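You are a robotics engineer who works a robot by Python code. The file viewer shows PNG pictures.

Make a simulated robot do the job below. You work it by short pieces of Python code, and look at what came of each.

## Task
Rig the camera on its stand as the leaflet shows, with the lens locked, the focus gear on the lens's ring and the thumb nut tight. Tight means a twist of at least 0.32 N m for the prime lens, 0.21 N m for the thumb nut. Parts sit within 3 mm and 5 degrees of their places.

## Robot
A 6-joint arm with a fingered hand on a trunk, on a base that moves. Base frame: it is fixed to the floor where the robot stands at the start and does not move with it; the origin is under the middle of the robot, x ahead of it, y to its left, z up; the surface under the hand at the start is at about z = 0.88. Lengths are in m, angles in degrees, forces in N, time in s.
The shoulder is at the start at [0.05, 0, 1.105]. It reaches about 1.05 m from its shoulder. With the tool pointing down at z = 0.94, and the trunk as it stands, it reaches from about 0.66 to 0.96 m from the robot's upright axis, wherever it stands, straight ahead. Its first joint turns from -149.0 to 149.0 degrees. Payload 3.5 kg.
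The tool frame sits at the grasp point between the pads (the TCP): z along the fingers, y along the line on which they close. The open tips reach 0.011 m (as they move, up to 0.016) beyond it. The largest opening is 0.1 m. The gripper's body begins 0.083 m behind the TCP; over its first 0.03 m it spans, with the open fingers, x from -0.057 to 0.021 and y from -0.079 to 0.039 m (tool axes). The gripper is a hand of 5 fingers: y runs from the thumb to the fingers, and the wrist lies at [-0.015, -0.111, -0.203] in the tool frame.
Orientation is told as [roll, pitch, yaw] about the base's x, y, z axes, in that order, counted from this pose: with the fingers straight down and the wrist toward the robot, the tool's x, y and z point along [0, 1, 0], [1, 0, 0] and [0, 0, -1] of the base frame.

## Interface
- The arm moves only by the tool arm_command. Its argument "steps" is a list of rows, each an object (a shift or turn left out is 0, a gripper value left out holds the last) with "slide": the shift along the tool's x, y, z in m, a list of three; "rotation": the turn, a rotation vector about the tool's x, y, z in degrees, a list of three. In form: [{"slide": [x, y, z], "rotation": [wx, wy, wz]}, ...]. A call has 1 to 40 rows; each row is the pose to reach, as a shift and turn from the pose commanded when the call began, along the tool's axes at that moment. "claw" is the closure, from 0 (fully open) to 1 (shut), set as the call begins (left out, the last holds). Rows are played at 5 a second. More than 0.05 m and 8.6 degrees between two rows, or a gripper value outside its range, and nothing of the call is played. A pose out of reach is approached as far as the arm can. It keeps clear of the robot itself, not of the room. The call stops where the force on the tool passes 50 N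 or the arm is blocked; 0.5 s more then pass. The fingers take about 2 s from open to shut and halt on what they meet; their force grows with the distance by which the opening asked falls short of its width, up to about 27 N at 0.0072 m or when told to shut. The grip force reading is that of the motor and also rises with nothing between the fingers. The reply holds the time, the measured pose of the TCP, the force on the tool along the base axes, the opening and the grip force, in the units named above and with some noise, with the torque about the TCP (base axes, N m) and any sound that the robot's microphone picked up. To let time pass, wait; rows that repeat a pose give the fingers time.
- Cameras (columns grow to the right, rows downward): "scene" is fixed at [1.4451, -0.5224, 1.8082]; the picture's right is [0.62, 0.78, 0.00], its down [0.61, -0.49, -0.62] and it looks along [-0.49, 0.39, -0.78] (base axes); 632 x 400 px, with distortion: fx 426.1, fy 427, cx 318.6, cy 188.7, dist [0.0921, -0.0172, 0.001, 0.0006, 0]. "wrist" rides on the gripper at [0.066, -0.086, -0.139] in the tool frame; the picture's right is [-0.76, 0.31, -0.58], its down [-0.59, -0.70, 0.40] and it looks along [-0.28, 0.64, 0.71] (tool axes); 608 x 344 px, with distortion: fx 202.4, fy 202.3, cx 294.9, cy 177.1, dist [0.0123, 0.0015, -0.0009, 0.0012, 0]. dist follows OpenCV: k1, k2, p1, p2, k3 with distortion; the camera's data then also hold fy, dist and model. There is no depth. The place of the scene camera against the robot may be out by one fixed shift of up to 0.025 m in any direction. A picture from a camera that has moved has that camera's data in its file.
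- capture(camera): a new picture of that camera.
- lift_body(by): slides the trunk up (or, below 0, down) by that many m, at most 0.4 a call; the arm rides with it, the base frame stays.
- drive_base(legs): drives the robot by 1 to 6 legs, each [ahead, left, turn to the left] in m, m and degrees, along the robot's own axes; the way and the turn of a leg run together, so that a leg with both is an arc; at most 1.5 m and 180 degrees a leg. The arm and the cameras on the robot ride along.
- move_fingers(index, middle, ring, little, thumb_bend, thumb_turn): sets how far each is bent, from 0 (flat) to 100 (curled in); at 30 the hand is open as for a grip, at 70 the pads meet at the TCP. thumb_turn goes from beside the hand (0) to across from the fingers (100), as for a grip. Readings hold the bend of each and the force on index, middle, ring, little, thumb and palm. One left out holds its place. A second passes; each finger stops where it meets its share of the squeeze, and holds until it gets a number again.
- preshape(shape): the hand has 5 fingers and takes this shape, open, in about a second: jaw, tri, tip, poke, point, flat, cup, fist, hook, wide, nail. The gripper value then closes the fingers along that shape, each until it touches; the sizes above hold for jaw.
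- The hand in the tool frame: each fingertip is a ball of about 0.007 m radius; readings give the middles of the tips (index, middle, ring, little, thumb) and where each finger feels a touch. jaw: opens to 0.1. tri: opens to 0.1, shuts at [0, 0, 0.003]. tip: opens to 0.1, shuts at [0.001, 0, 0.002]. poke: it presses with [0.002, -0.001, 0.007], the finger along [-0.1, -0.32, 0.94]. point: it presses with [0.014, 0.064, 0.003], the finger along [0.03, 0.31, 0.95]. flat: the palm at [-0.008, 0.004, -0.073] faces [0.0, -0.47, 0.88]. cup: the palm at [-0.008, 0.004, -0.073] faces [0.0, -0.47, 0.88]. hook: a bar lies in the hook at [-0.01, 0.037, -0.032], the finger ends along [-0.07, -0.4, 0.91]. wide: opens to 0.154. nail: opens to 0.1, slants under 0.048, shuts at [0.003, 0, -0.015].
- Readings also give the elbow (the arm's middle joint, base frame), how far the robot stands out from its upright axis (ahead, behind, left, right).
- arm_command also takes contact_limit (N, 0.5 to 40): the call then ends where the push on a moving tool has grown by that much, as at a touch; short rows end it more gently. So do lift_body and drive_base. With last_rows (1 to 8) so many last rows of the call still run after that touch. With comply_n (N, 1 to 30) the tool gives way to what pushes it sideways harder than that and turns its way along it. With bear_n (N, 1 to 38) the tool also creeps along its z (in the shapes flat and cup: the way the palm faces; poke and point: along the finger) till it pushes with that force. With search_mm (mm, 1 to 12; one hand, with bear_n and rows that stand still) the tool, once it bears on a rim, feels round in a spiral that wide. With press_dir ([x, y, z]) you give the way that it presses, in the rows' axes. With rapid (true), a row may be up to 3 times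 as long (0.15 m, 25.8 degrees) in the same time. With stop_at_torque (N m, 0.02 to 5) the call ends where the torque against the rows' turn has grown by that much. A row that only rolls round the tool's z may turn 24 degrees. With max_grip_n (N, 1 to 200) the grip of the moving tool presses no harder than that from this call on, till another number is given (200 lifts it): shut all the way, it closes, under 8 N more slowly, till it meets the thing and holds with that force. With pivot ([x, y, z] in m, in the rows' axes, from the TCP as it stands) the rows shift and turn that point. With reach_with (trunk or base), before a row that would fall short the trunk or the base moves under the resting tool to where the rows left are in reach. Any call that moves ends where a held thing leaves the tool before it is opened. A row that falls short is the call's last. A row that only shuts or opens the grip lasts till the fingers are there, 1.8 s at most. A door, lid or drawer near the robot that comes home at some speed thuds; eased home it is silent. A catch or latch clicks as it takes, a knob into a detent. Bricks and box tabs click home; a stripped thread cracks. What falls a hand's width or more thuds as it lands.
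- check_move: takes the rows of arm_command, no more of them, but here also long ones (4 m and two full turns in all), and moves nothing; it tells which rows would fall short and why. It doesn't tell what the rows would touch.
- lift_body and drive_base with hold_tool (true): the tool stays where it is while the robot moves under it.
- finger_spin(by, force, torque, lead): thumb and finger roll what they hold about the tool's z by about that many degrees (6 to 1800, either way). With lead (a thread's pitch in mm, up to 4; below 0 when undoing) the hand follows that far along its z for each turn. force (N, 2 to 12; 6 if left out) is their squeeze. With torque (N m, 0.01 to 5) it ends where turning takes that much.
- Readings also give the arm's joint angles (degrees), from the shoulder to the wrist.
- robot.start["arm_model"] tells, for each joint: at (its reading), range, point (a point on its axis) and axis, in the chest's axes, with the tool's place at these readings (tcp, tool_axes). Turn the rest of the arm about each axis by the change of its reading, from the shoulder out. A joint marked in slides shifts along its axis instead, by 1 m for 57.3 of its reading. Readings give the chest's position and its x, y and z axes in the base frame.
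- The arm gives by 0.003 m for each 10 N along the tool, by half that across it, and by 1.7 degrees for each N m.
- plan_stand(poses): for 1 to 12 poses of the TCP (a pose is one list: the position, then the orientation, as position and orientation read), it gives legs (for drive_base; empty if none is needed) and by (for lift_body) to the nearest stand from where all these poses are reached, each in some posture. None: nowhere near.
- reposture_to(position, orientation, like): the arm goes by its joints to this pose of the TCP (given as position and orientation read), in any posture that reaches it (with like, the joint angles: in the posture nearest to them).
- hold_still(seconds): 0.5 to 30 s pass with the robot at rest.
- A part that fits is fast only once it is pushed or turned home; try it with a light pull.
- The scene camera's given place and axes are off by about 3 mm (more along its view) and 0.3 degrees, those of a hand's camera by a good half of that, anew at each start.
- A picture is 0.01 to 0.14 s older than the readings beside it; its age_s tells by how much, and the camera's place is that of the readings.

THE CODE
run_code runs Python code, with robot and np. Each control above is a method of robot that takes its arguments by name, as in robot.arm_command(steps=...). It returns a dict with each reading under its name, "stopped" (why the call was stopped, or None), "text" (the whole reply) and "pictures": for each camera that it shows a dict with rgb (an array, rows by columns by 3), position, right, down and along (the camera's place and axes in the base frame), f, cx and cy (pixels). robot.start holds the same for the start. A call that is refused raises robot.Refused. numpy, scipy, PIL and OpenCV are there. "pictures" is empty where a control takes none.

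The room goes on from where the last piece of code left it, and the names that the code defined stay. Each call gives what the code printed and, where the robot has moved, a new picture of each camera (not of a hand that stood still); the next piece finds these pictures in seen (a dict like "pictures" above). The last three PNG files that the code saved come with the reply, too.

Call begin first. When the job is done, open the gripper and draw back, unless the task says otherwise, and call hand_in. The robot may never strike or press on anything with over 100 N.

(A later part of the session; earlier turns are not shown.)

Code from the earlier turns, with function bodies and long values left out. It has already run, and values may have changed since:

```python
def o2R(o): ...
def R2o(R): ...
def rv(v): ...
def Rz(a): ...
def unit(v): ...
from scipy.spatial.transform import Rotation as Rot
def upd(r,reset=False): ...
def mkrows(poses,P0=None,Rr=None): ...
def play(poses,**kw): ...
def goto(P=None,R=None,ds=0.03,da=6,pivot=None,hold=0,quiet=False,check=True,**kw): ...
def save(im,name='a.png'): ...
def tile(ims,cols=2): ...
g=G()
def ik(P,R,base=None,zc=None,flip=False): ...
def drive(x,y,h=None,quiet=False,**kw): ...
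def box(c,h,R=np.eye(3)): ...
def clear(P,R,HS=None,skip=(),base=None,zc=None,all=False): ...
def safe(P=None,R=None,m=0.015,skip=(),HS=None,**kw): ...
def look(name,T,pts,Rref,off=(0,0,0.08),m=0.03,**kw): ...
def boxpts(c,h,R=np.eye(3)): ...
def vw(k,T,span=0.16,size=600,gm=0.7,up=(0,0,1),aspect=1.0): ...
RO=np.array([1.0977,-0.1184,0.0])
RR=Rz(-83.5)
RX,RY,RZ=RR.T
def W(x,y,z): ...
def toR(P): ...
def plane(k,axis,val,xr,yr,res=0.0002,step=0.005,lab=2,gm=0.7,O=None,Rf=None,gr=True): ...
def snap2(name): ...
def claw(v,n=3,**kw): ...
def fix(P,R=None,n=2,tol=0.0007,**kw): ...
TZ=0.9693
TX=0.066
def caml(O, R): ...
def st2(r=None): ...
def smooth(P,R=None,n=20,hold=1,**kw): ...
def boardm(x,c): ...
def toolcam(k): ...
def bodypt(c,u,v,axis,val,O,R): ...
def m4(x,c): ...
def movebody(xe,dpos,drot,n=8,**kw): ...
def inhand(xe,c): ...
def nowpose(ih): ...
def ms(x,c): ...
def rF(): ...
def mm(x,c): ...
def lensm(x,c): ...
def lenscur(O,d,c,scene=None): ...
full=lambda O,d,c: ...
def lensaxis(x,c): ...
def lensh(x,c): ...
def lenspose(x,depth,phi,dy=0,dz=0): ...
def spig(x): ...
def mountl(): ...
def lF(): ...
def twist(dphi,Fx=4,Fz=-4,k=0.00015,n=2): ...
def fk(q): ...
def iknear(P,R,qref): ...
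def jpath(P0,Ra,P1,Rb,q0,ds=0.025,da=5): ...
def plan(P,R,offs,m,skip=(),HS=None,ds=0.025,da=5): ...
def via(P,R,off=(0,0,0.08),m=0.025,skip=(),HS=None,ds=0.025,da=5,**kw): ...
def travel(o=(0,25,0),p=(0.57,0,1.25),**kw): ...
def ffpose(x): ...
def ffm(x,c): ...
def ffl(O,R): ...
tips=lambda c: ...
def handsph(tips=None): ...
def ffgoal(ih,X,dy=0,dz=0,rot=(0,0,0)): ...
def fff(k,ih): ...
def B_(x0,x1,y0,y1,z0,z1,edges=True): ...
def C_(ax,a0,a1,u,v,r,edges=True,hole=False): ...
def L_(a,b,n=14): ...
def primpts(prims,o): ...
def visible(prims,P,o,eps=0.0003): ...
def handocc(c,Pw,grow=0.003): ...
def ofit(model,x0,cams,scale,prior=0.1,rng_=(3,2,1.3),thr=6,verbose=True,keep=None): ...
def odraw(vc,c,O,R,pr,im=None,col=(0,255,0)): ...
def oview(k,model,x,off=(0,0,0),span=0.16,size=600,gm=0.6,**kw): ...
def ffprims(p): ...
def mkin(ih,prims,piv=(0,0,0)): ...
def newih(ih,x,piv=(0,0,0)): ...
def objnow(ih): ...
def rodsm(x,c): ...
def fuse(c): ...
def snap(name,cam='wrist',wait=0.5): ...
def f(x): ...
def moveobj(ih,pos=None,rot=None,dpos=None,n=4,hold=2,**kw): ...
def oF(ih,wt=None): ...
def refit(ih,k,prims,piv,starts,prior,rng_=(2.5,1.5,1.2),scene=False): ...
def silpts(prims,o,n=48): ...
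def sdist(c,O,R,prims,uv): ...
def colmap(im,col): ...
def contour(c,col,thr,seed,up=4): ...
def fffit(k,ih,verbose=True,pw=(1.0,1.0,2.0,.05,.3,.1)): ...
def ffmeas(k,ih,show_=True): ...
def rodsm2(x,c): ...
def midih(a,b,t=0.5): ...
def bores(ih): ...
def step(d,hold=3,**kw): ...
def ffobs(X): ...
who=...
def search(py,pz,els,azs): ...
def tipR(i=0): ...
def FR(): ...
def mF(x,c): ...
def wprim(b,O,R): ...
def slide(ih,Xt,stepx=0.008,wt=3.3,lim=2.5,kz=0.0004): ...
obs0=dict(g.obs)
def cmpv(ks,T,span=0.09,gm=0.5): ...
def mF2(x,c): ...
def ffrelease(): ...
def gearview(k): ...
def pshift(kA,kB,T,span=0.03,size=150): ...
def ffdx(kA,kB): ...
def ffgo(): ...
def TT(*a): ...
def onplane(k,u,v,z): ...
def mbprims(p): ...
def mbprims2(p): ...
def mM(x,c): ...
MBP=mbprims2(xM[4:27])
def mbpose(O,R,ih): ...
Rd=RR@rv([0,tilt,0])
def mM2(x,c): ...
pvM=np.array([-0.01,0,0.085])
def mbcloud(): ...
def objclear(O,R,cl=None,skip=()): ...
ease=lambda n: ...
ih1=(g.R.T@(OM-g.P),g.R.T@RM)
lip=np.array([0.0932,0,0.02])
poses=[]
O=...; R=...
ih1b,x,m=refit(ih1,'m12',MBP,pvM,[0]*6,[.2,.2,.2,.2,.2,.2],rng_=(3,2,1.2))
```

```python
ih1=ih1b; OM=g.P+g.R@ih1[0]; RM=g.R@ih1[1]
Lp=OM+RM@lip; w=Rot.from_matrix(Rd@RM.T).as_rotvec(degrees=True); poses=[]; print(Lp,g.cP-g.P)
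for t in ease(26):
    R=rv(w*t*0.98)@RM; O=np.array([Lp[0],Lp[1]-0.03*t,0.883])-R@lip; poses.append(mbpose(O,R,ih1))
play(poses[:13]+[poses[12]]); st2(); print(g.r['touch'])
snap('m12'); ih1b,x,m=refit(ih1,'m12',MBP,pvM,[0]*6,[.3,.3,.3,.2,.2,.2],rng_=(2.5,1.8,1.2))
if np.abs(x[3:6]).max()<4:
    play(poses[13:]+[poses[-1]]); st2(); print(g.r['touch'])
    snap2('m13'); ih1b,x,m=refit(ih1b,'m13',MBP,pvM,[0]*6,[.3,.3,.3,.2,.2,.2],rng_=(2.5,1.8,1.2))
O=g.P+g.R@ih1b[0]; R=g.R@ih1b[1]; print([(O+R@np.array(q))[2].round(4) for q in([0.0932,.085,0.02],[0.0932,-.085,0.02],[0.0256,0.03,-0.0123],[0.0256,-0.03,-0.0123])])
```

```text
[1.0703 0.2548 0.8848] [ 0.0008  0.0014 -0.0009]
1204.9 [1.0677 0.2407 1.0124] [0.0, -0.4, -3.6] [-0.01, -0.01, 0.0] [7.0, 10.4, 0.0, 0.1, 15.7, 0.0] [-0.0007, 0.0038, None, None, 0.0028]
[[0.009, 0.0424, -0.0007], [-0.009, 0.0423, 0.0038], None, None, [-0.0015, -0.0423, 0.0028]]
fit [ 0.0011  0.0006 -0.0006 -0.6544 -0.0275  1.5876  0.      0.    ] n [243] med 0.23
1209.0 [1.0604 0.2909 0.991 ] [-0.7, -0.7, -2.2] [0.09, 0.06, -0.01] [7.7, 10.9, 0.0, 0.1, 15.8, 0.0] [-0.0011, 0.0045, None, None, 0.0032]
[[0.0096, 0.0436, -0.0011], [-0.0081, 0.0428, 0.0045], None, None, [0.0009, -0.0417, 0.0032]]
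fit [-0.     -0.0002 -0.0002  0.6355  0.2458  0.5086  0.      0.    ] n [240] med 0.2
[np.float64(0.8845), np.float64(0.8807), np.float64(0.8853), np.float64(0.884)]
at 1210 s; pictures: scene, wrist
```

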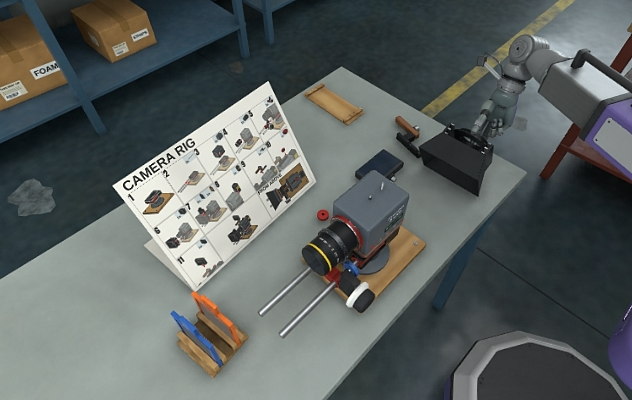

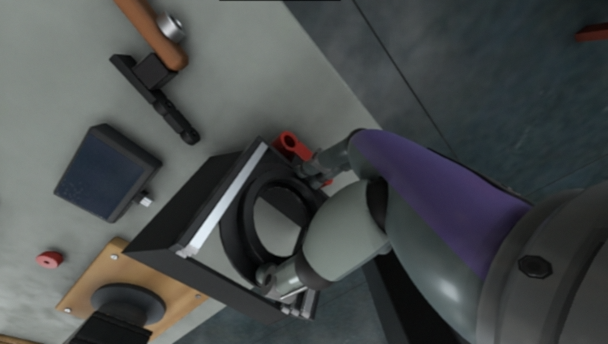

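```python
ih1=ih1b
moveobj(ih1,rot=Rot.from_matrix(RR.T@Rd).as_rotvec(degrees=True),dpos=(0,0,-0.0005),n=4); st2()
for i in range(7):
    F=step([0,0,-0.001],hold=2); st2()
    if F[2]>-0.6: break
claw(0.12,4); st2(); snap('m14'); claw(0.0,4); st2(); snap('m15')
goto(g.cP-g.cR[:,2]*0.04,ds=0.008,contact_limit=2.5); snap2('m16')
```

```text
1211.6 [1.0616 0.2928 0.9921] [-0.17, -0.06, -3.57] [0.07, -0.01, 0.03] [8.5, 11.7, 0.0, 0.0, 17.1, 0.1] [-0.0018, 0.0035, None, None, 0.0032]
1212.3 [1.0627 0.2923 0.9898] [0.48, 0.09, -3.48] [0.13, 0.01, -0.01] [7.4, 10.8, 0.1, 0.1, 15.4, 0.0] [-0.0011, 0.0038, None, None, 0.0034]
1213.1 [1.0625 0.2927 0.9893] [-0.16, -0.13, -3.53] [0.12, 0.02, 0.01] [7.4, 10.8, 0.0, 0.1, 15.1, 0.1] [-0.0007, 0.0049, None, None, 0.0033]
1213.8 [1.063  0.2932 0.9882] [0.22, 0.21, -2.88] [0.03, 0.01, 0.0] [7.3, 10.3, 0.1, 0.0, 15.2, 0.0] [-0.0008, 0.004, None, None, 0.0029]
1214.5 [1.0626 0.2946 0.9873] [0.2, 0.04, -0.88] [-0.05, 0.02, -0.01] [6.8, 10.1, 0.0, 0.0, 16.0, 0.0] [-0.0008, 0.0042, None, None, 0.0025]
1215.3 [1.0622 0.2943 0.9869] [0.31, 0.66, -0.07] [-0.07, 0.03, 0.02] [6.6, 9.9, 0.0, 0.0, 16.3, 0.0] [-0.0012, 0.004, None, None, 0.0026]
1217.0 [1.0621 0.2925 0.9867] [-0.01, 0.54, 0.04] [-0.01, -0.01, 0.0] [0.2, 0.0, 0.0, 0.1, 0.1, 0.0] []
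1218.9 [1.0621 0.2924 0.9868] [0.05, 0.05, -0.52] [-0.02, 0.02, 0.03] [0.0, 0.0, 0.0, 0.0, 0.1, 0.0] []
t 1221.5 P [1.0564, 0.3307, 1.0026] o [-2.1, 65.5, 97.5] F [0.6, 0.6, 0.6] T [0.0, -0.01, 0.01] w 0.1001 gf 0.0 stop: None
   > joints allow a turn about the tool's z of: [20.0, -110.0]
at 1222 s; pictures: scene, wrist
```

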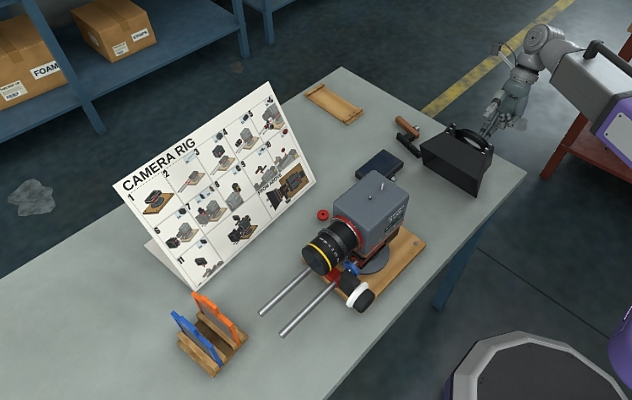

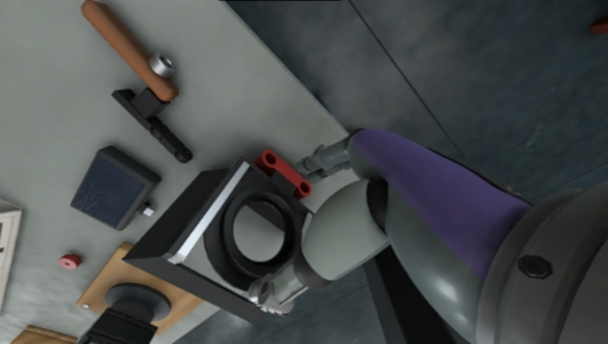

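```python
O=g.snaps['m14']['tP']+g.snaps['m14']['tR']@ih1[0]
def mM3(x,c): return np.array(x[:3]),Rz(x[3])@RR@rv([0,x[4],0]),MBP
x3=ofit(mM3,[O[0],O[1],O[2],0,25.5],[g.snaps['m16'],g.snaps['m15']],[.001,.001,.001,.5,.5],prior=np.array([.1,.1,.3,.1,.3]),rng_=(3,2,1.3),thr=4)
OM,RM,_=mM3(x3,None)
obs0['mb']=box(OM+RM@[0.04,0,0.07],[0.056,0.087,0.084],RM); g.obs=dict(obs0)
goto(g.cP-g.cR[:,2]*0.02+[0,0,0.10],quiet=True)
drive(1.80,0.24,quiet=True); travel(); drive(1.85,-0.42,-173.5)
```

```text
fit [ 1.0604  0.3148  0.9017  0.5775 24.5268] n [281, 247] med 0.35
t 1233.3 P [1.2923, -0.5079, 1.2509] o [0.0, 24.8, -172.2] F [-0.6, -0.5, 0.5] T [0.03, -0.01, -0.03] w 0.1001 gf 0.1 stop: None
   base [1.8541, -0.4279, -171.7] [0.648, 0.322, 0.31, 0.31]
at 1233 s; pictures: scene, wrist
```

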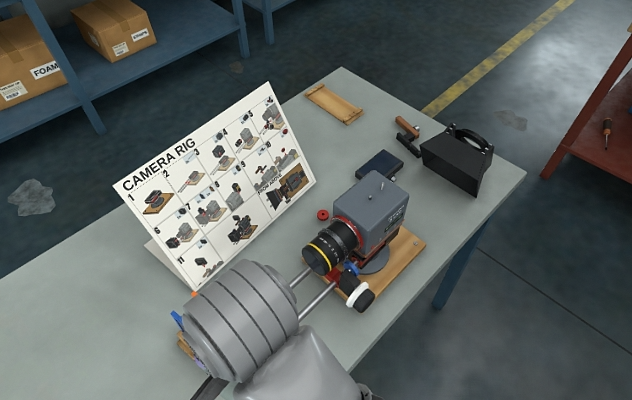

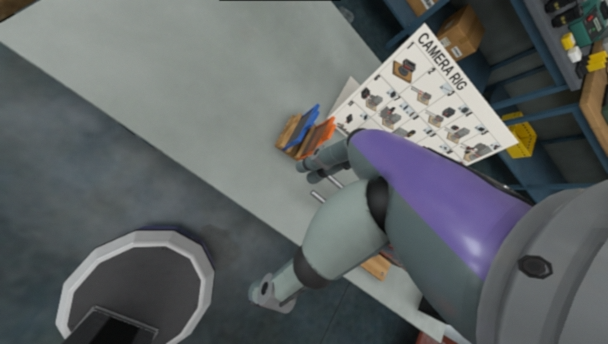

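```python
def filtprims(p):
    w,h,t,tw,th,tt=p
    return [B_(-t/2,t/2,-w/2,w/2,0,h),B_(-tt/2,tt/2,-tw/2,tw/2,h,h+th)]
def shiftp(P,d):
    out=[]
    for b in P:
        b=dict(b)
        if 'line' in b: b['line']=(b['line'][0]+d,b['line'][1]+d)
        else: b['c']=b['c']+d
        out.append(b)
    return out
def rackprims(q):
    hx,hy,zt,sp,gap,rt,rh,ry=q
    P=[B_(-hx,hx,-hy,hy,0,zt)]
    for s in(1,-1):
        for u in(1,-1): P.append(B_(s*sp+u*gap,s*sp+u*(gap+rt),-ry,ry,zt,rh))
    return P
def mK(x,c):
    R=Rz(x[2])@RR; O=W(x[0],x[1],0.88); q=x[3:11]; p=x[11:17]
    P=rackprims(q)+shiftp(filtprims(p),np.array([-q[3]+x[17],x[18],q[2]]))+shiftp(filtprims(p),np.array([q[3]+x[19],x[20],q[2]]))
    j=x[21:].reshape(-1,3)
    if c is not None and c.get('idx') is not None: O=O+j[c['idx']]
    return O,R,P
ks=['r1','r2','h2','g3']; cams=[dict(g.snaps[k],idx=i) for i,k in enumerate(ks)]
x0=np.r_[0.373,-0.089,6.5, 0.048,0.056,0.005,0.0245,0.005,0.010,0.028,0.054, 0.106,0.113,0.008,0.039,0.028,0.008, 0,0,0,0, np.zeros(12)]
xK=ofit(mK,x0,cams,np.r_[.001,.001,.5,[.001]*18,[.0007]*12],prior=np.r_[[.1]*3,[.2]*14,[.5]*4,[1]*12],rng_=(3,2,1.5,1.2),thr=5)
T=W(0.37,-0.085,0.96)
save(tile([odraw(vw(k,T,0.2,700,0.7),c,*mK(xK,c)) for k,c in zip(ks,cams)]))
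```

```text
fit [ 0.3732 -0.09    6.8868  0.0477  0.0547  0.0001  0.025   0.005   0.0101  0.0346  0.0548  0.1076  0.118   0.0076  0.0379  0.0282  0.0069 -0.0001  0.0002
 -0.0003  0.0001  0.0001 -0.0001  0.0002  0.0007 -0.0006  0.0002 -0.0002  0.0007 -0.0001 -0.0002  0.0001  0.0001] n [669, 560, 464, 537] med 0.19
at 1233 s; pictures: a.png
```

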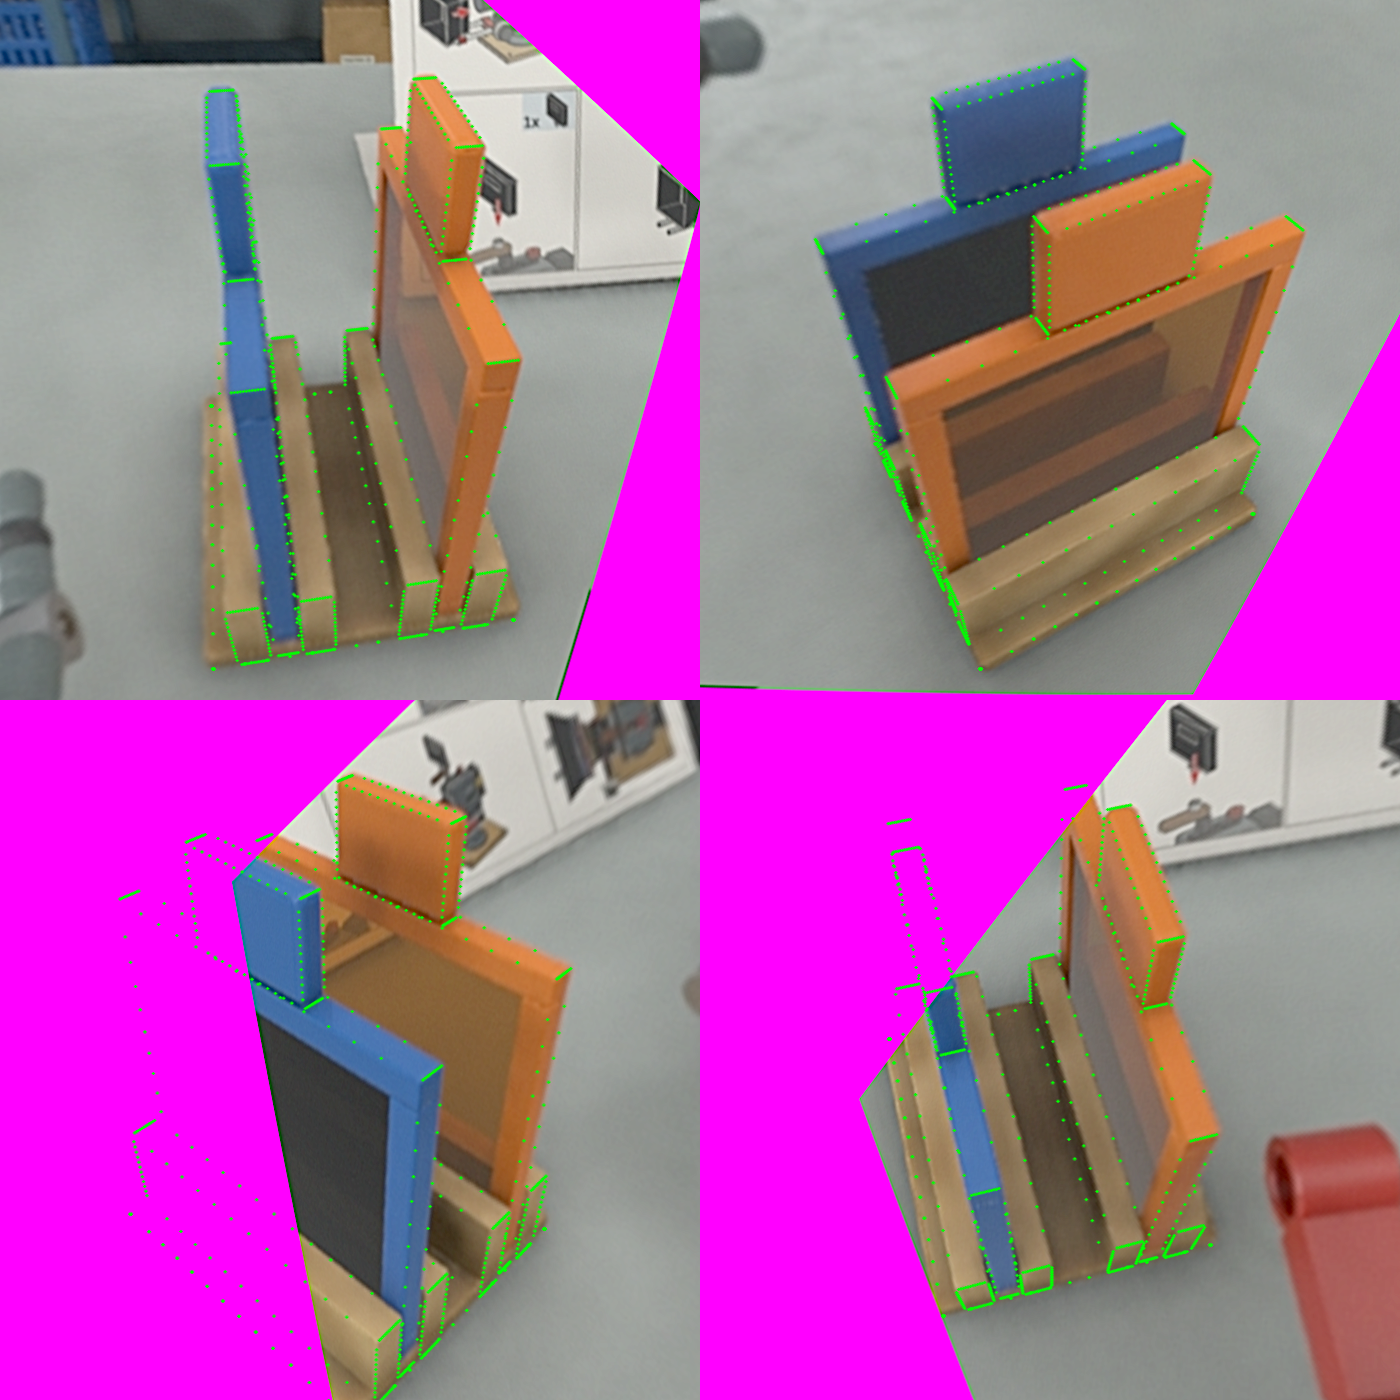

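```python
xK[5]=0.005; xK[3+4]=0.005; xK[12]=0.113; xK[9]=0.0346
OK_,RK,KP=mK(xK,None)
def rackobs(d=np.zeros(3),rails=True,which=(0,1)):
    o={}
    for i,b in enumerate(KP):
        if (i<5 and rails) or (i>=5 and (i-5)//2 in which): o['k%d'%i]=wprim(b,OK_+d,RK)
    return o
obs0.pop('filt',None); obs0.pop('filt2',None)
upd(robot.preshape(shape='tri')); claw(1.0,8,max_grip_n=6); print(g.r['fingertips'])
HS=handsph(); res=[]
for yaw in range(-60,61,15):
  for lean in (10,20,30,40):
    for side in (-20,0,20):
        R=RK@rv([0,-lean,0])@rv([side,0,0])@Rz(yaw)@np.array([[1.,0,0],[0,-1,0],[0,0,-1]]); cl=9; ok=True
        for s in (-0.012,0.0,0.03,0.06):
            P=OK_+RK@np.array([-0.040-0.016+s,0,0.022]); q=iknear(P,R,np.array(g.r['joint angles']))
            if q is None: ok=False;break
            g.obs={**obs0,**rackobs(RK[:,0]*max(s,0),rails=False)}; d=clear(P,R,HS,skip=('table',))
            if d[0]<cl: cl,who=d
        if ok: res.append((round(cl,3),who,yaw,lean,side,q,R))
res.sort(key=lambda a:-a[0])
for a in res[:10]: print(a[:6])
g.obs={**obs0,**rackobs()}
```

```text
[[0.0085, 0.0141, 0.0036], [-0.0089, 0.0041, 0.0041], [-0.0245, -0.0164, -0.0403], [-0.0329, -0.0163, -0.049], [-0.0006, -0.0071, 0.0034]]
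(0.014, 'k5', -45, 40, 20, array([ 10. ,  83.8,   0. ,  16.4,  16.1, -80.7,  25.7]))
(0.014, 'k5', -30, 30, 20, array([  9.2,  84. ,   0. ,  15.4,  15.1, -74.9,  13. ]))
(0.013, 'k5', -45, 30, 20, array([  7.2,  84.6,   0. ,  15.8,   6.1, -78.5,  29.2]))
(0.012, 'k5', -60, 40, 20, array([  8.2,  84.5,   0. ,  17.1,   8.5, -85.9,  40.6]))
(0.012, 'k5', -30, 20, 20, array([  6.3,  84.7,   0. ,  14.9,   4.6, -72.8,  16.7]))
(0.012, 'k5', -15, 10, 20, array([  5.5,  84.6,   0. ,  14.3,   3.8, -69.2,   3.3]))
(0.012, 'k5', -15, 20, 20, array([  8.5,  84.1,   0. ,  14.8,  14.5, -71.3,  -0.6]))
(0.011, 'k5', -15, 10, 0, array([  6.3,  81.8,   0. ,  10.2,   7.9, -46.9,   3.2]))
(0.01, 'k5', 0, 10, 0, array([  8.8,  81.5,   0. ,  10.6,  21.9, -48.5, -20.3]))
(0.009, 'rod1', -15, 20, 0, array([  9.3,  81.3,   0. ,  10.7,  20.5, -49.7,  -1.9]))
at 1241 s; pictures: scene, wrist
```

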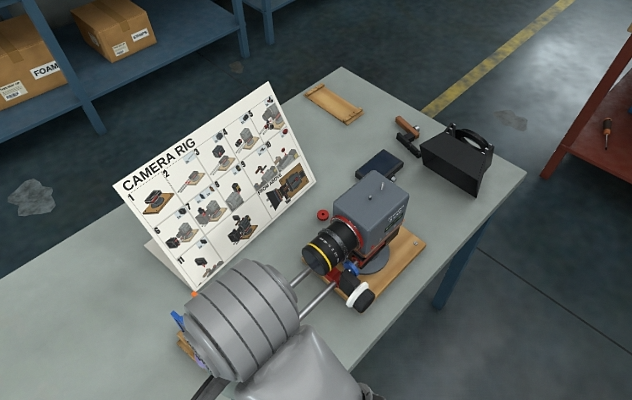

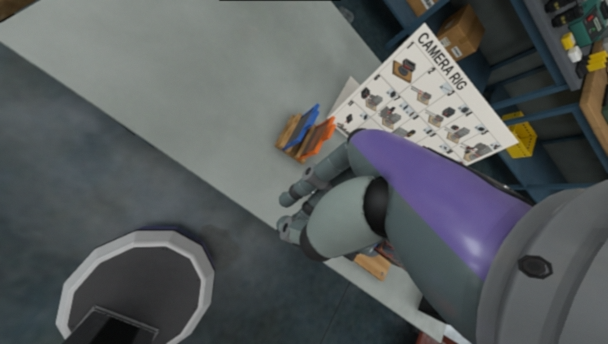

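```python
upd(robot.preshape(shape='tip')); claw(0.45,6); print(g.r['fingertips']); tips=np.array(g.r['fingertips']); HS=handsph()
res=[]
for lean in (5,10,15,20,25):
    for side in (-10,0,10):
        R=RK@rv([0,-lean,0])@rv([side,0,0])@np.array([[1.,0,0],[0,-1,0],[0,0,-1]]); d=RK.T@R@(tips[0]-tips[4]); R=RK@Rz(-np.degrees(np.arctan2(d[0],-d[1])))@RK.T@R
        mid=R@(tips[0]+tips[4])/2; cl=9
        for s in (-0.012,0.0,0.03,0.06):
            P=OK_+RK@np.array([-0.040-0.007+s,0,0.024])-mid
            g.obs={**obs0,**rackobs(RK[:,0]*max(s,0),rails=False)}; d_=clear(P,R,HS,skip=('table',))
            if d_[0]<cl: cl,who=d_
        res.append((round(cl,3),who,lean,side,(RK.T@R@(tips[0]-tips[4])).round(3),iknear(P,R,np.array(g.r['joint angles'])),R))
for a in res: print(a[:6])
g.obs={**obs0,**rackobs()}
```

```text
[[-0.0008, 0.0348, 0.0038], [-0.0096, -0.012, -0.032], [-0.0245, -0.0164, -0.0403], [-0.0337, -0.0158, -0.0494], [-0.0004, -0.0365, 0.0031]]
(0.001, 'k5', 5, -10, array([ 0.   , -0.07 ,  0.012]), array([  7.2,  79.8,   0. ,   8.6,  22.7, -36.2, -24.4]))
(0.001, 'k5', 5, 0, array([-0.   , -0.071, -0.001]), array([  6.5,  82.2,   0. ,  10.3,  15.2, -47.3, -17.1]))
(0.001, 'k5', 5, 10, array([-0.   , -0.07 , -0.013]), array([  5.9,  83.9,   0. ,  12.2,  10.7, -58.3, -12.8]))
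(0.007, 'rod1', 10, -10, array([-0.   , -0.07 ,  0.011]), array([  8.8,  79.6,   0. ,   8.9,  30.2, -38.5, -28.4]))
(0.009, 'k5', 10, 0, array([-0.   , -0.071, -0.001]), array([  8. ,  81.9,   0. ,  10.5,  21.4, -48.8, -19.4]))
(0.009, 'k5', 10, 10, array([ 0.   , -0.07 , -0.013]), array([  7.4,  83.6,   0. ,  12.4,  16.1, -59.2, -13.9]))
(0.003, 'rod1', 15, -10, array([ 0.   , -0.07 ,  0.011]), array([ 10.3,  79.2,   0. ,   9.3,  36.9, -41.2, -31.5]))
(0.009, 'k5', 15, 0, array([ 0.   , -0.071, -0.001]), array([  9.5,  81.5,   0. ,  10.8,  27.3, -50.4, -21.5]))
(0.009, 'k5', 15, 10, array([ 0.   , -0.07 , -0.013]), array([  8.8,  83.2,   0. ,  12.6,  21.4, -60.1, -14.8]))
(-0.005, 'lens', 20, -10, array([ 0.   , -0.07 ,  0.011]), array([ 11.7,  78.8,   0. ,   9.7,  42.8, -44.1, -33.8]))
(-0.0, 'lens', 20, 0, array([-0.   , -0.071, -0.001]), array([ 10.9,  81. ,   0. ,  11.1,  32.9, -52.1, -23.2]))
(0.008, 'lens', 20, 10, array([-0.   , -0.07 , -0.012]), array([ 10.2,  82.6,   0. ,  12.7,  26.7, -60.9, -15.8]))
(-0.021, 'lens', 25, -10, array([ 0.   , -0.071,  0.01 ]), array([ 13. ,  78.3,   0. ,  10.2,  48.1, -47.2, -35.4]))
(-0.016, 'lens', 25, 0, array([-0.   , -0.071, -0.001]), array([ 12.2,  80.4,   0. ,  11.4,  38.3, -54. , -24.6]))
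(-0.01, 'lens', 25, 10, array([ 0.   , -0.07 , -0.012]), array([ 11.6,  82. ,   0. ,  12.9,  31.9, -61.8, -16.7]))
at 1245 s; pictures: scene, wrist
```

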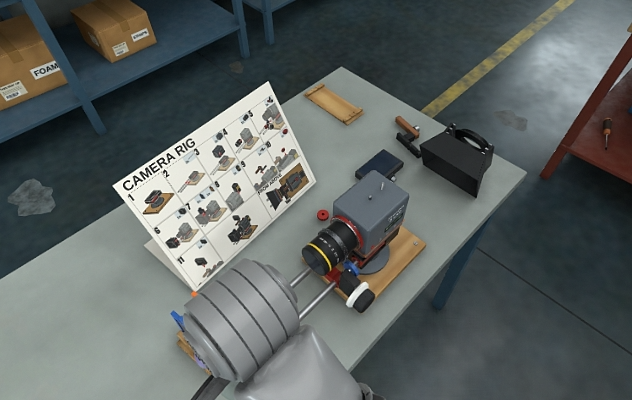

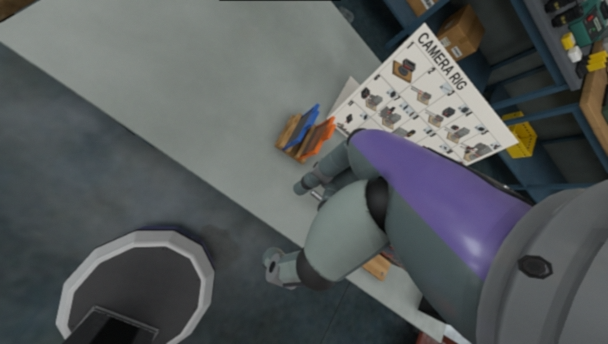

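```python
R=RK@rv([0,-13,0])@rv([3,0,0])@np.array([[1.,0,0],[0,-1,0],[0,0,-1]]); d=RK.T@R@(tips[0]-tips[4]); Rk=RK@Rz(-np.degrees(np.arctan2(d[0],-d[1])))@RK.T@R
mid=Rk@(tips[0]+tips[4])/2
Pk=OK_+RK@np.array([-0.040-0.007-0.010,-0.008,0.024])-mid
print([clear(Pk-Rk[:,2]*h,Rk,all=True) for h in(0,0.03,0.06,0.1,0.15)])
via(Pk-Rk[:,2]*0.15,Rk,m=0.02); r=safe(Pk-Rk[:,2]*0.03,Rk,m=0.008,ds=0.015,contact_limit=2.5); fix(Pk-Rk[:,2]*0.03,Rk)
r=goto(Pk,Rk,ds=0.006,contact_limit=2,hold=1); fix(Pk,Rk); snap2('k1')
print([(RK.T@(g.P+g.R@np.array(t)-OK_)).round(4) for t in g.r['fingertips']])
```

```text
[{'k4': 0.008, 'k0': 0.011, 'table': 0.014, 'k5': 0.019}, {'rod1': 0.017, 'k4': 0.021, 'k5': 0.026, 'k6': 0.032}, {'rod1': 0.027, 'k5': 0.033, 'k6': 0.039, 'k4': 0.047}, {'rod1': 0.039, 'k5': 0.042, 'k6': 0.042, 'lens': 0.061}, {'k6': 0.058, 'k5': 0.071, 'rod1': 0.078, 'lens': 0.087}]
t 1254.1 P [1.0227, -0.4391, 0.9372] o [12.7, 3.0, -166.6] F [-0.1, -0.1, 0.5] T [0.0, -0.01, -0.01] w 0.0582 gf 0.0 stop: None
   > joints allow a turn about the tool's z of: [110.0, -50.0]
t 1256.8 P [1.0271, -0.4467, 0.9064] o [13.1, 2.7, -166.6] F [0.5, -0.3, 0.0] T [-0.01, -0.01, 0.01] w 0.0582 gf 0.1 stop: None
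   > joints allow a turn about the tool's z of: [110.0, -70.0]
[array([-0.0569, -0.0431,  0.0224]), array([-0.0735,  0.002 ,  0.0575]), array([-0.0886,  0.0071,  0.0631]), array([-0.101 ,  0.0052,  0.0692]), array([-0.0566,  0.028 ,  0.0267])]
at 1258 s; pictures: scene, wrist
```

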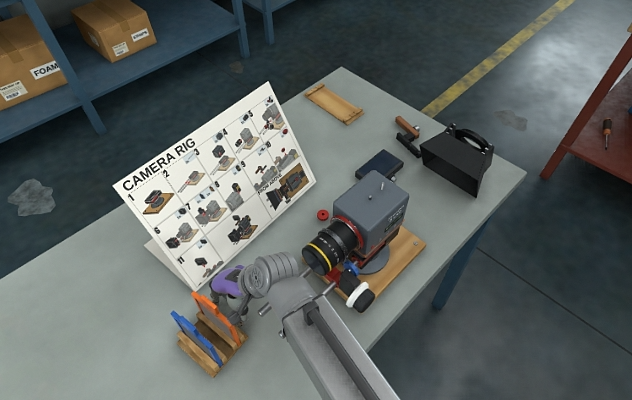

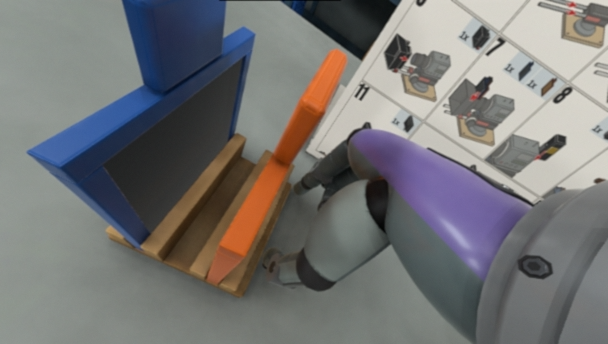

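```python
for i in range(5):
    r=goto(g.cP+RK[:,0]*0.004,ds=0.002,hold=2,contact_limit=4,quiet=True); print((RK.T@(g.P-Pk)).round(4),(RK.T@np.array(r.get('mean force',r['contact_force']))).round(1),r['finger forces'],np.array(r['fingertips'])[[0,4],0])
    if r['stopped'] or np.linalg.norm(r.get('mean force',[0]))>4: break
snap2('k2')
save(tile([vw(k,OK_+[0,0,0.05],0.25,600,0.7)['rgb'] for k in('k1s','k2s')]))
```

```text
[ 0.0035 -0.0004  0.0014] [-0.3  0.2  0.1] [0.0, 0.0, 0.0, 0.1, 0.1, 0.0] [-0.0008 -0.0004]
[ 0.0091 -0.0003  0.0006] [-0.1 -0.2  0.2] [0.1, 0.0, 0.1, 0.1, 0.1, 0.0] [-0.0008 -0.0004]
[ 0.0116 -0.0003  0.0009] [-2.  -0.3  0. ] [0.7, 0.0, 0.0, 0.0, 1.0, 0.0] [-0.0002 -0.0003]
[ 0.0158 -0.0018 -0.0009] [-1.8  0.   0.3] [0.6, 0.0, 0.1, 0.0, 1.1, 0.0] [ 0.0003 -0.0008]
[ 0.02   -0.001   0.0008] [-1.6 -0.3  0.1] [0.4, 0.1, 0.1, 0.0, 0.9, 0.0] [-0.0004 -0.0008]
at 1265 s; pictures: scene, wrist, a.png
```

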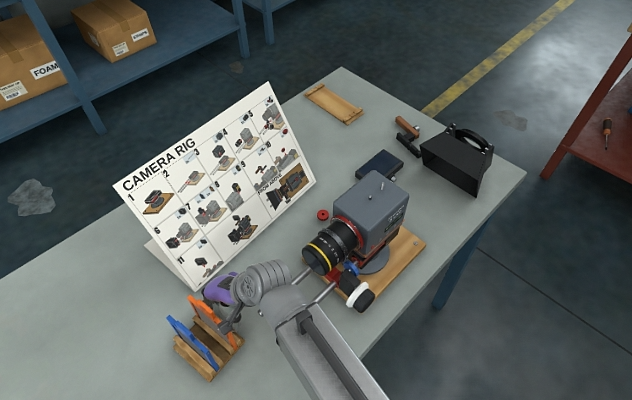

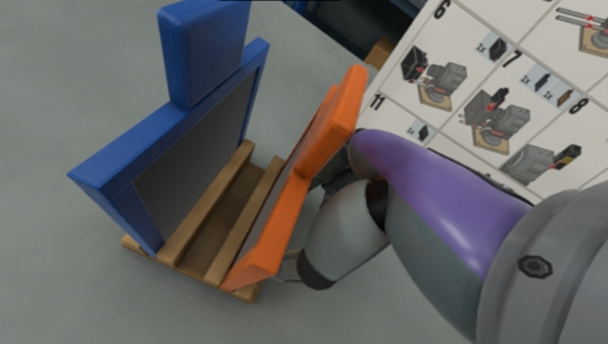

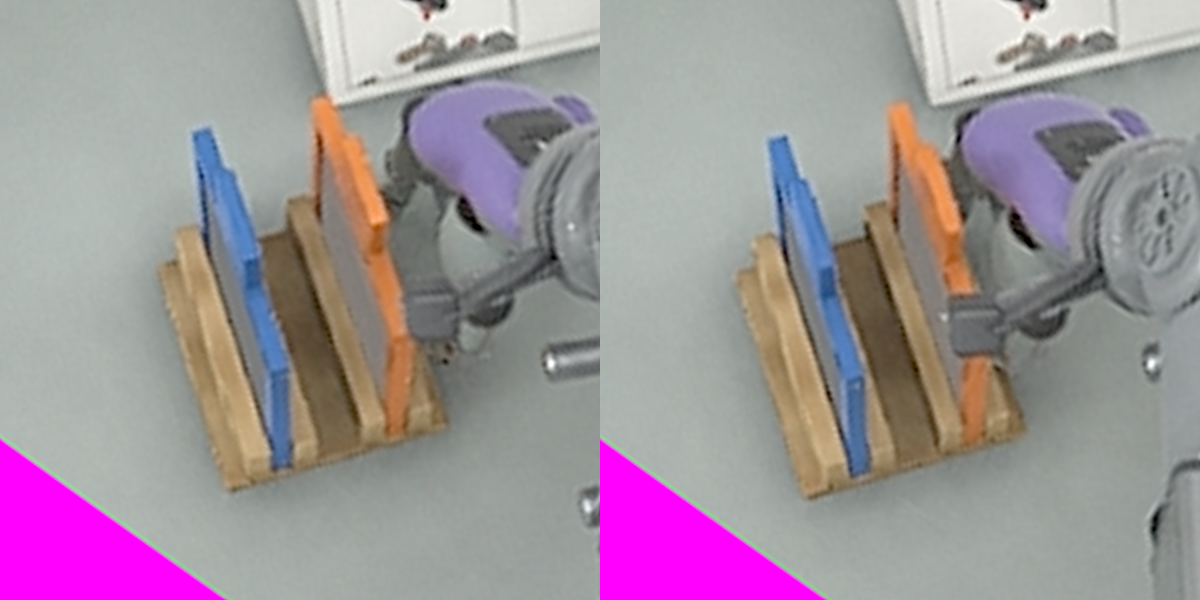

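```python
r=smooth(g.cP+RK[:,0]*0.052,n=20,hold=2,contact_limit=4); print((RK.T@(g.P-Pk)).round(4),r['stopped']); st2()
goto(g.cP-RK[:,0]*0.012,ds=0.006,quiet=True); goto(g.cP-Rk[:,2]*0.05,ds=0.02,quiet=True); snap('k3'); goto(g.cP-Rk[:,2]*0.10,quiet=True); snap2('k4')
def mK2(x,c): return W(x[0],x[1],0.88),Rz(x[2])@RR,KP
d=RR.T@RK[:,0]*0.061
xK2=ofit(mK2,[xK[0]+d[0],xK[1]+d[1],xK[2]],[g.snaps['k3'],g.snaps['k4']],[.001,.001,.5],prior=0.05,rng_=(4,3,2,1.3))
OK0,RK0=OK_.copy(),RK.copy(); OK_,RK,_=mK2(xK2,None); g.obs={**obs0,**rackobs()}
save(tile([oview(k,mK2,xK2,(0,0,0.06),0.22,650) for k in('k4','k4s')]))
```

```text
[0.0719 0.0007 0.0004] None
1269.3 [ 1.0458 -0.5156  0.9078] [-0.27, 1.7, 0.18] [0.0, -0.02, 0.04] [0.6, 0.0, 0.0, 0.0, 1.1, 0.0] [0.0055, None, None, None, 0.0043]
fit [ 0.4341 -0.0809  7.3887] n [637, 531] med 0.28
at 1273 s; pictures: scene, wrist, a.png
```

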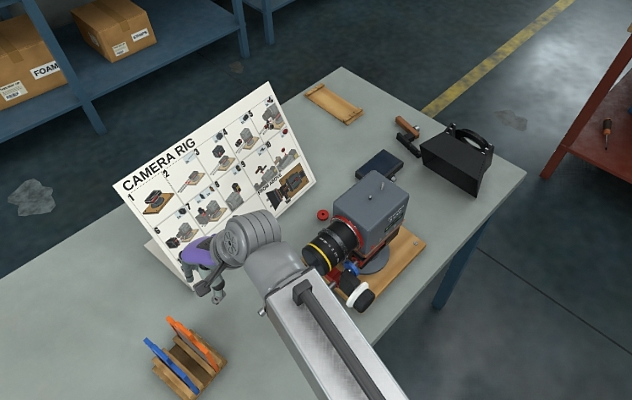

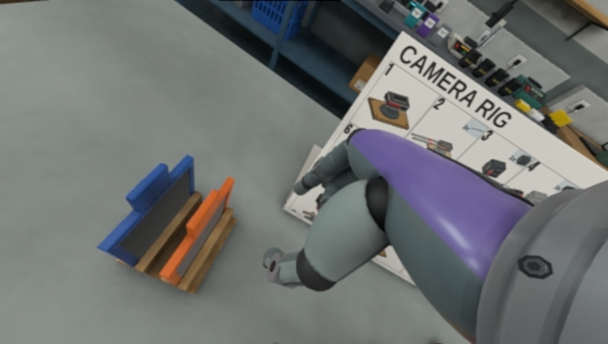

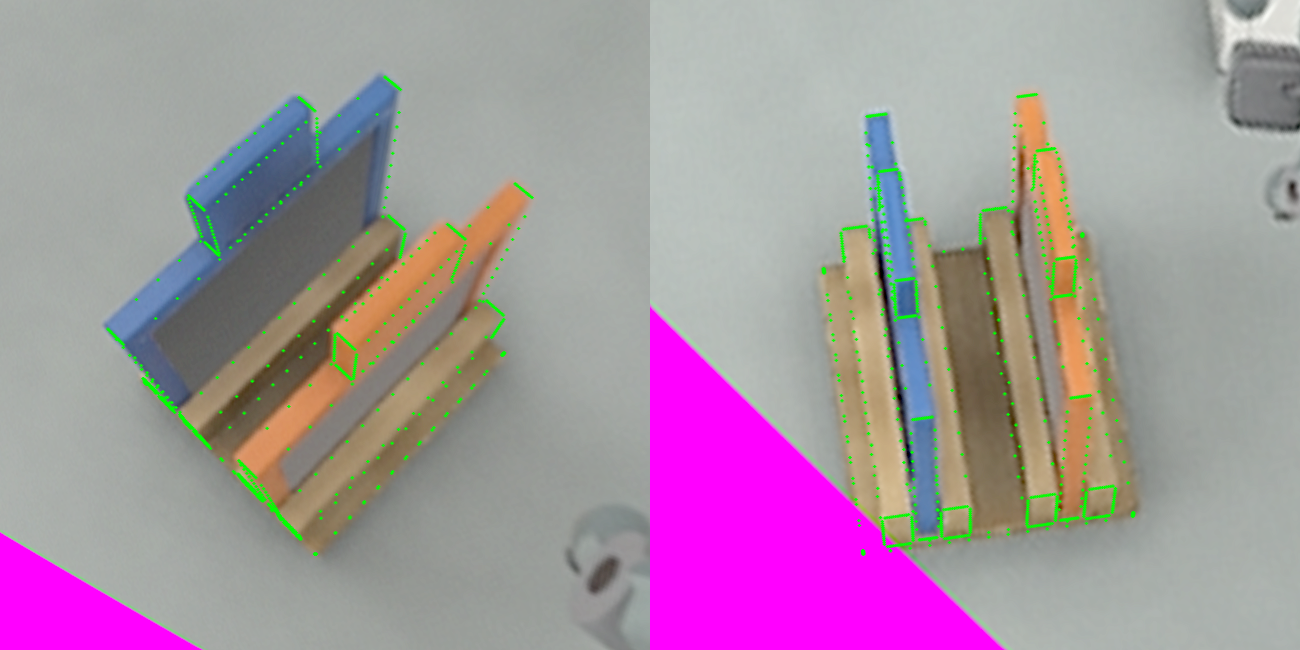

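```python
T=W(0.285,0,0.969); pts=boxpts(T,[0.01,0.045,0.012],RR)
c=look('e1',T,pts,o2R([-4,-22,112]),vdir=RR@unit([-1,-0.35,-0.25]),vtol=10,maxang=60,m=0.025,dmax=0.2); print(toR(c['position']))
def mR(x,c):
    P=[]
    for y,j in((0.03,0),(-0.03,3)):
        a=np.array([TX,y,TZ]); b=np.array(x[j:j+3]); d=unit(b-a); e1=unit(np.cross(d,[0,0,1])); P.append(dict(c=b-d*0.05,h=np.array([0.0075,0.0075,0.05]),R=np.c_[e1,np.cross(d,e1),d],cyl=True,edges=True,hole=False))
    return RO,RR,P
xR=ofit(mR,[0.285,0.031,0.967,0.286,-0.028,0.972],[g.snaps['e1'],g.snaps['h25']],[.001]*6,prior=0.05,rng_=(3,2,1.3),keep=lambda P,c:P[:,0]>0.2)
save(tile([plane('e1','x',0.2855,(-0.07,0.07),(0.93,1.01),0.0002),odraw(vw('e1',T,0.13,700,0.7,aspect=0.6),g.snaps['e1'],*mR(xR,None))]))
```

```text
e1 2.71 [ 1.1929 -0.3172  0.994 ] [-25.1, -51.3, 120.1] [-2.7, 73.3, 0.0, 6.9, -90.8, -90.6, 91.4]
[0.371  0.0158 0.9874]
fit [ 0.2847  0.0311  0.9678  0.2852 -0.0274  0.971 ] n [89, 30] med 0.24
at 1283 s; pictures: scene, wrist, a.png
```

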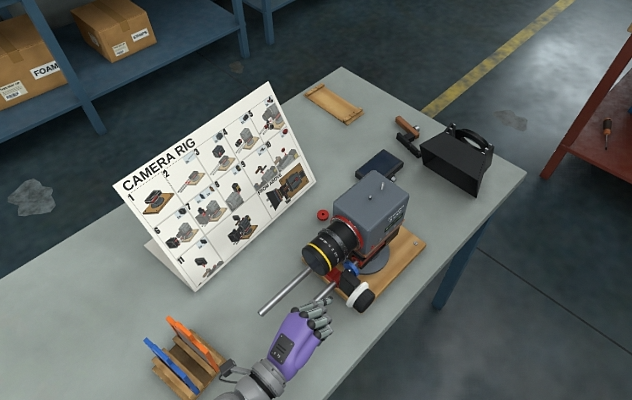

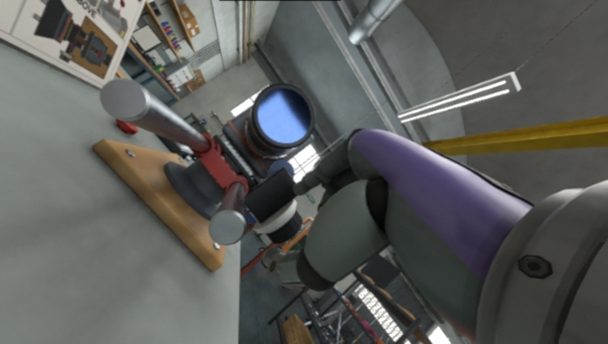

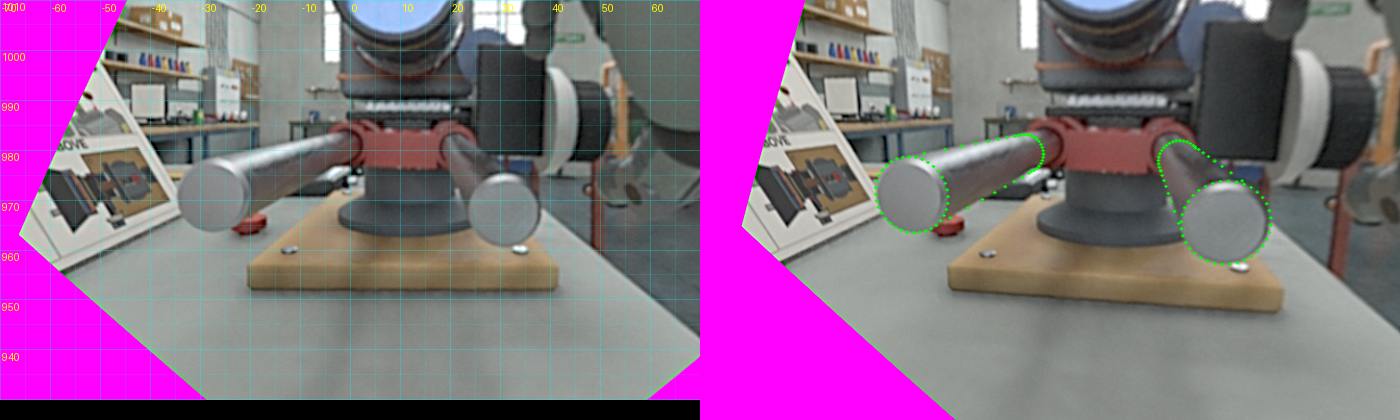

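```python
RE=xR.copy()
goto(g.cP+RY*0.04+RZ*0.03+RX*0.01,quiet=True); travel(); drive(1.80,0.22,-173.5)
upd(robot.preshape(shape='wide')); 
for v_ in (0.0,0.26,0.38,0.26):
    claw(v_,5); print(v_,g.r['gripper_width'],g.r['fingertips'])
Rt2=rv([0,-2,0])@np.c_[[0,1.,0],[1.,0,0],[0,0,-1.]]
pt2=np.array([-0.010,0.003,0.1372])-Rt2@[0,-0.055,0.003]
Rg=RM@Rt2; Pg=OM+RM@pt2; print(pt2,Rt2.round(3),ik(Pg,Rg))
via(Pg-Rg[:,2]*0.05,Rg,m=0.02); fix(Pg-Rg[:,2]*0.05,Rg); snap2('n1')
x3=ofit(mM3,x3,[g.snaps['n1'],g.snaps['m16']],[.001,.001,.001,.5,.5],prior=np.array([.1,.1,.3,.1,.3]),rng_=(3,2,1.3),thr=4)
x3b=ofit(mM3,x3,[g.snaps['n1']],[.001,.001,.001,.5,.5],prior=np.array([.2,.2,.6,.3,.6]),rng_=(2,1.3),thr=4)
save(tile([oview(k,mM3,x3b,(0.03,0,0.09),0.24,700,0.5) for k in('n1','n1s')]))
```

```text
t 1294.5 P [1.2379, 0.1546, 1.2487] o [0.0, 25.3, -173.6] F [0.5, 0.0, 0.1] T [0.02, -0.02, -0.02] w 0.0561 gf 0.0 stop: None
   base [1.8033, 0.2143, -173.8] [0.644, 0.316, 0.313, 0.32]
0.0 0.1524 [[0.0062, 0.083, -0.0198], [-0.011, 0.0835, -0.0156], [-0.0286, 0.0836, -0.0203], [-0.0473, 0.0761, -0.0435], [-0.0001, -0.085, -0.014]]
0.26 0.1138 [[0.0066, 0.062, -0.0033], [-0.0104, 0.0638, -0.0007], [-0.0267, 0.065, -0.0046], [-0.0415, 0.0603, -0.0245], [0.0001, -0.0655, -0.0004]]
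0.38 0.095 [[0.0064, 0.0526, 0.0014], [-0.0112, 0.0542, 0.0036], [-0.0267, 0.0547, 0.001], [-0.0424, 0.0525, -0.0196], [-0.0004, -0.0548, 0.0027]]
0.26 0.1141 [[0.0056, 0.0629, -0.0043], [-0.0117, 0.0635, 0.0009], [-0.0272, 0.0642, -0.0041], [-0.0432, 0.0601, -0.025], [0.0002, -0.0646, -0.0003]]
[0.0449 0.003  0.1421] [[ 0.     0.999  0.035]
 [ 1.     0.     0.   ]
 [ 0.     0.035 -0.999]] (array([  8.7,  93.5,   0. ,  12.5,  14.4, -95.8, -98.3]), True)
Traceback (most recent call last):
  File "code209", line 9, in <module>
    via(Pg-Rg[:,2]*0.05,Rg,m=0.02); fix(Pg-Rg[:,2]*0.05,Rg); snap2('n1')
    ~~~^^^^^^^^^^^^^^^^^^^^^^^^^^^
RuntimeError: no path
at 1303 s; pictures: scene, wrist
```

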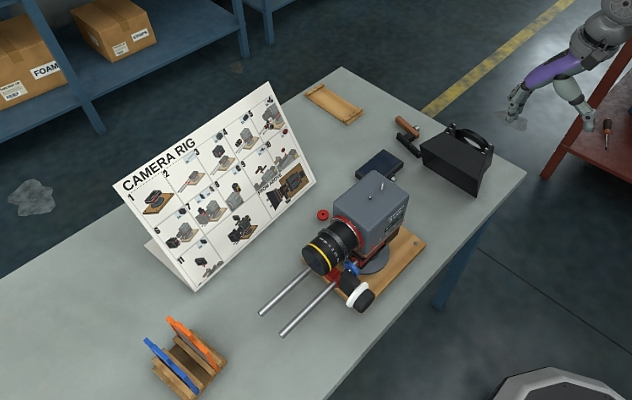

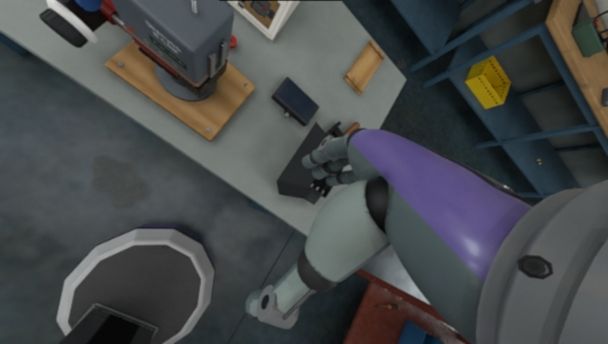

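```python
Pa=Pg-Rg[:,2]*0.05
print(Pa,R2o(Rg),ik(Pa,Rg),ik(Pa,Rg,flip=True),clear(Pa,Rg,all=True),g.r['joint angles'])
pth,q1=jpath(g.cP,g.cR,Pa,Rg,np.array(g.r['joint angles'])); print(len(pth),q1,min(clear(p,r) for p,r in pth)); print(robot.check_move(steps=mkrows(pth[:40]))['text'])
```

```text
[1.078  0.1971 1.0586] [ -0.      22.5268 -82.9225] (array([  7.1,  97.3,   0. ,  12.6,  14.6, -99.1, -95.9]), True) (array([   7.1,   97.3,    0. ,   12.6, -165.4,   99.1,   84.1]), False) {'mb': 0.028, 'table': 0.145, 'mon': 0.149, 'cam': 0.156} [1.8, 119.1, 0.0, 5.7, 0.5, -107.4, -1.9]
20 [  7.1  97.3   0.   12.6  14.6 -99.1 -95.9] (0.027541847189227822, 'mb')
would fall short: row 11, 12, 13, 14, 15, 16, 17, 18, 19, 20 (row 11: the arm would meet the robot's body; short by 0.011 m and 4.0 degrees; no clear posture reaches the last pose from here; it does with the base 0.141 m ahead and 0.141 to the left; it does with the tool turned by [-12.0, 8.0, 4.0] degrees about the base axes; with reach_with the robot looks for a place from which the rows are in reach)
fingertips at the last pose, as now bent (base frame): [[1.092, 0.139, 1.038], [1.075, 0.138, 1.034], [1.059, 0.134, 1.038], [1.044, 0.128, 1.059], [1.071, 0.257, 1.084]]
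at 1303 s; pictures: scene, wrist
```

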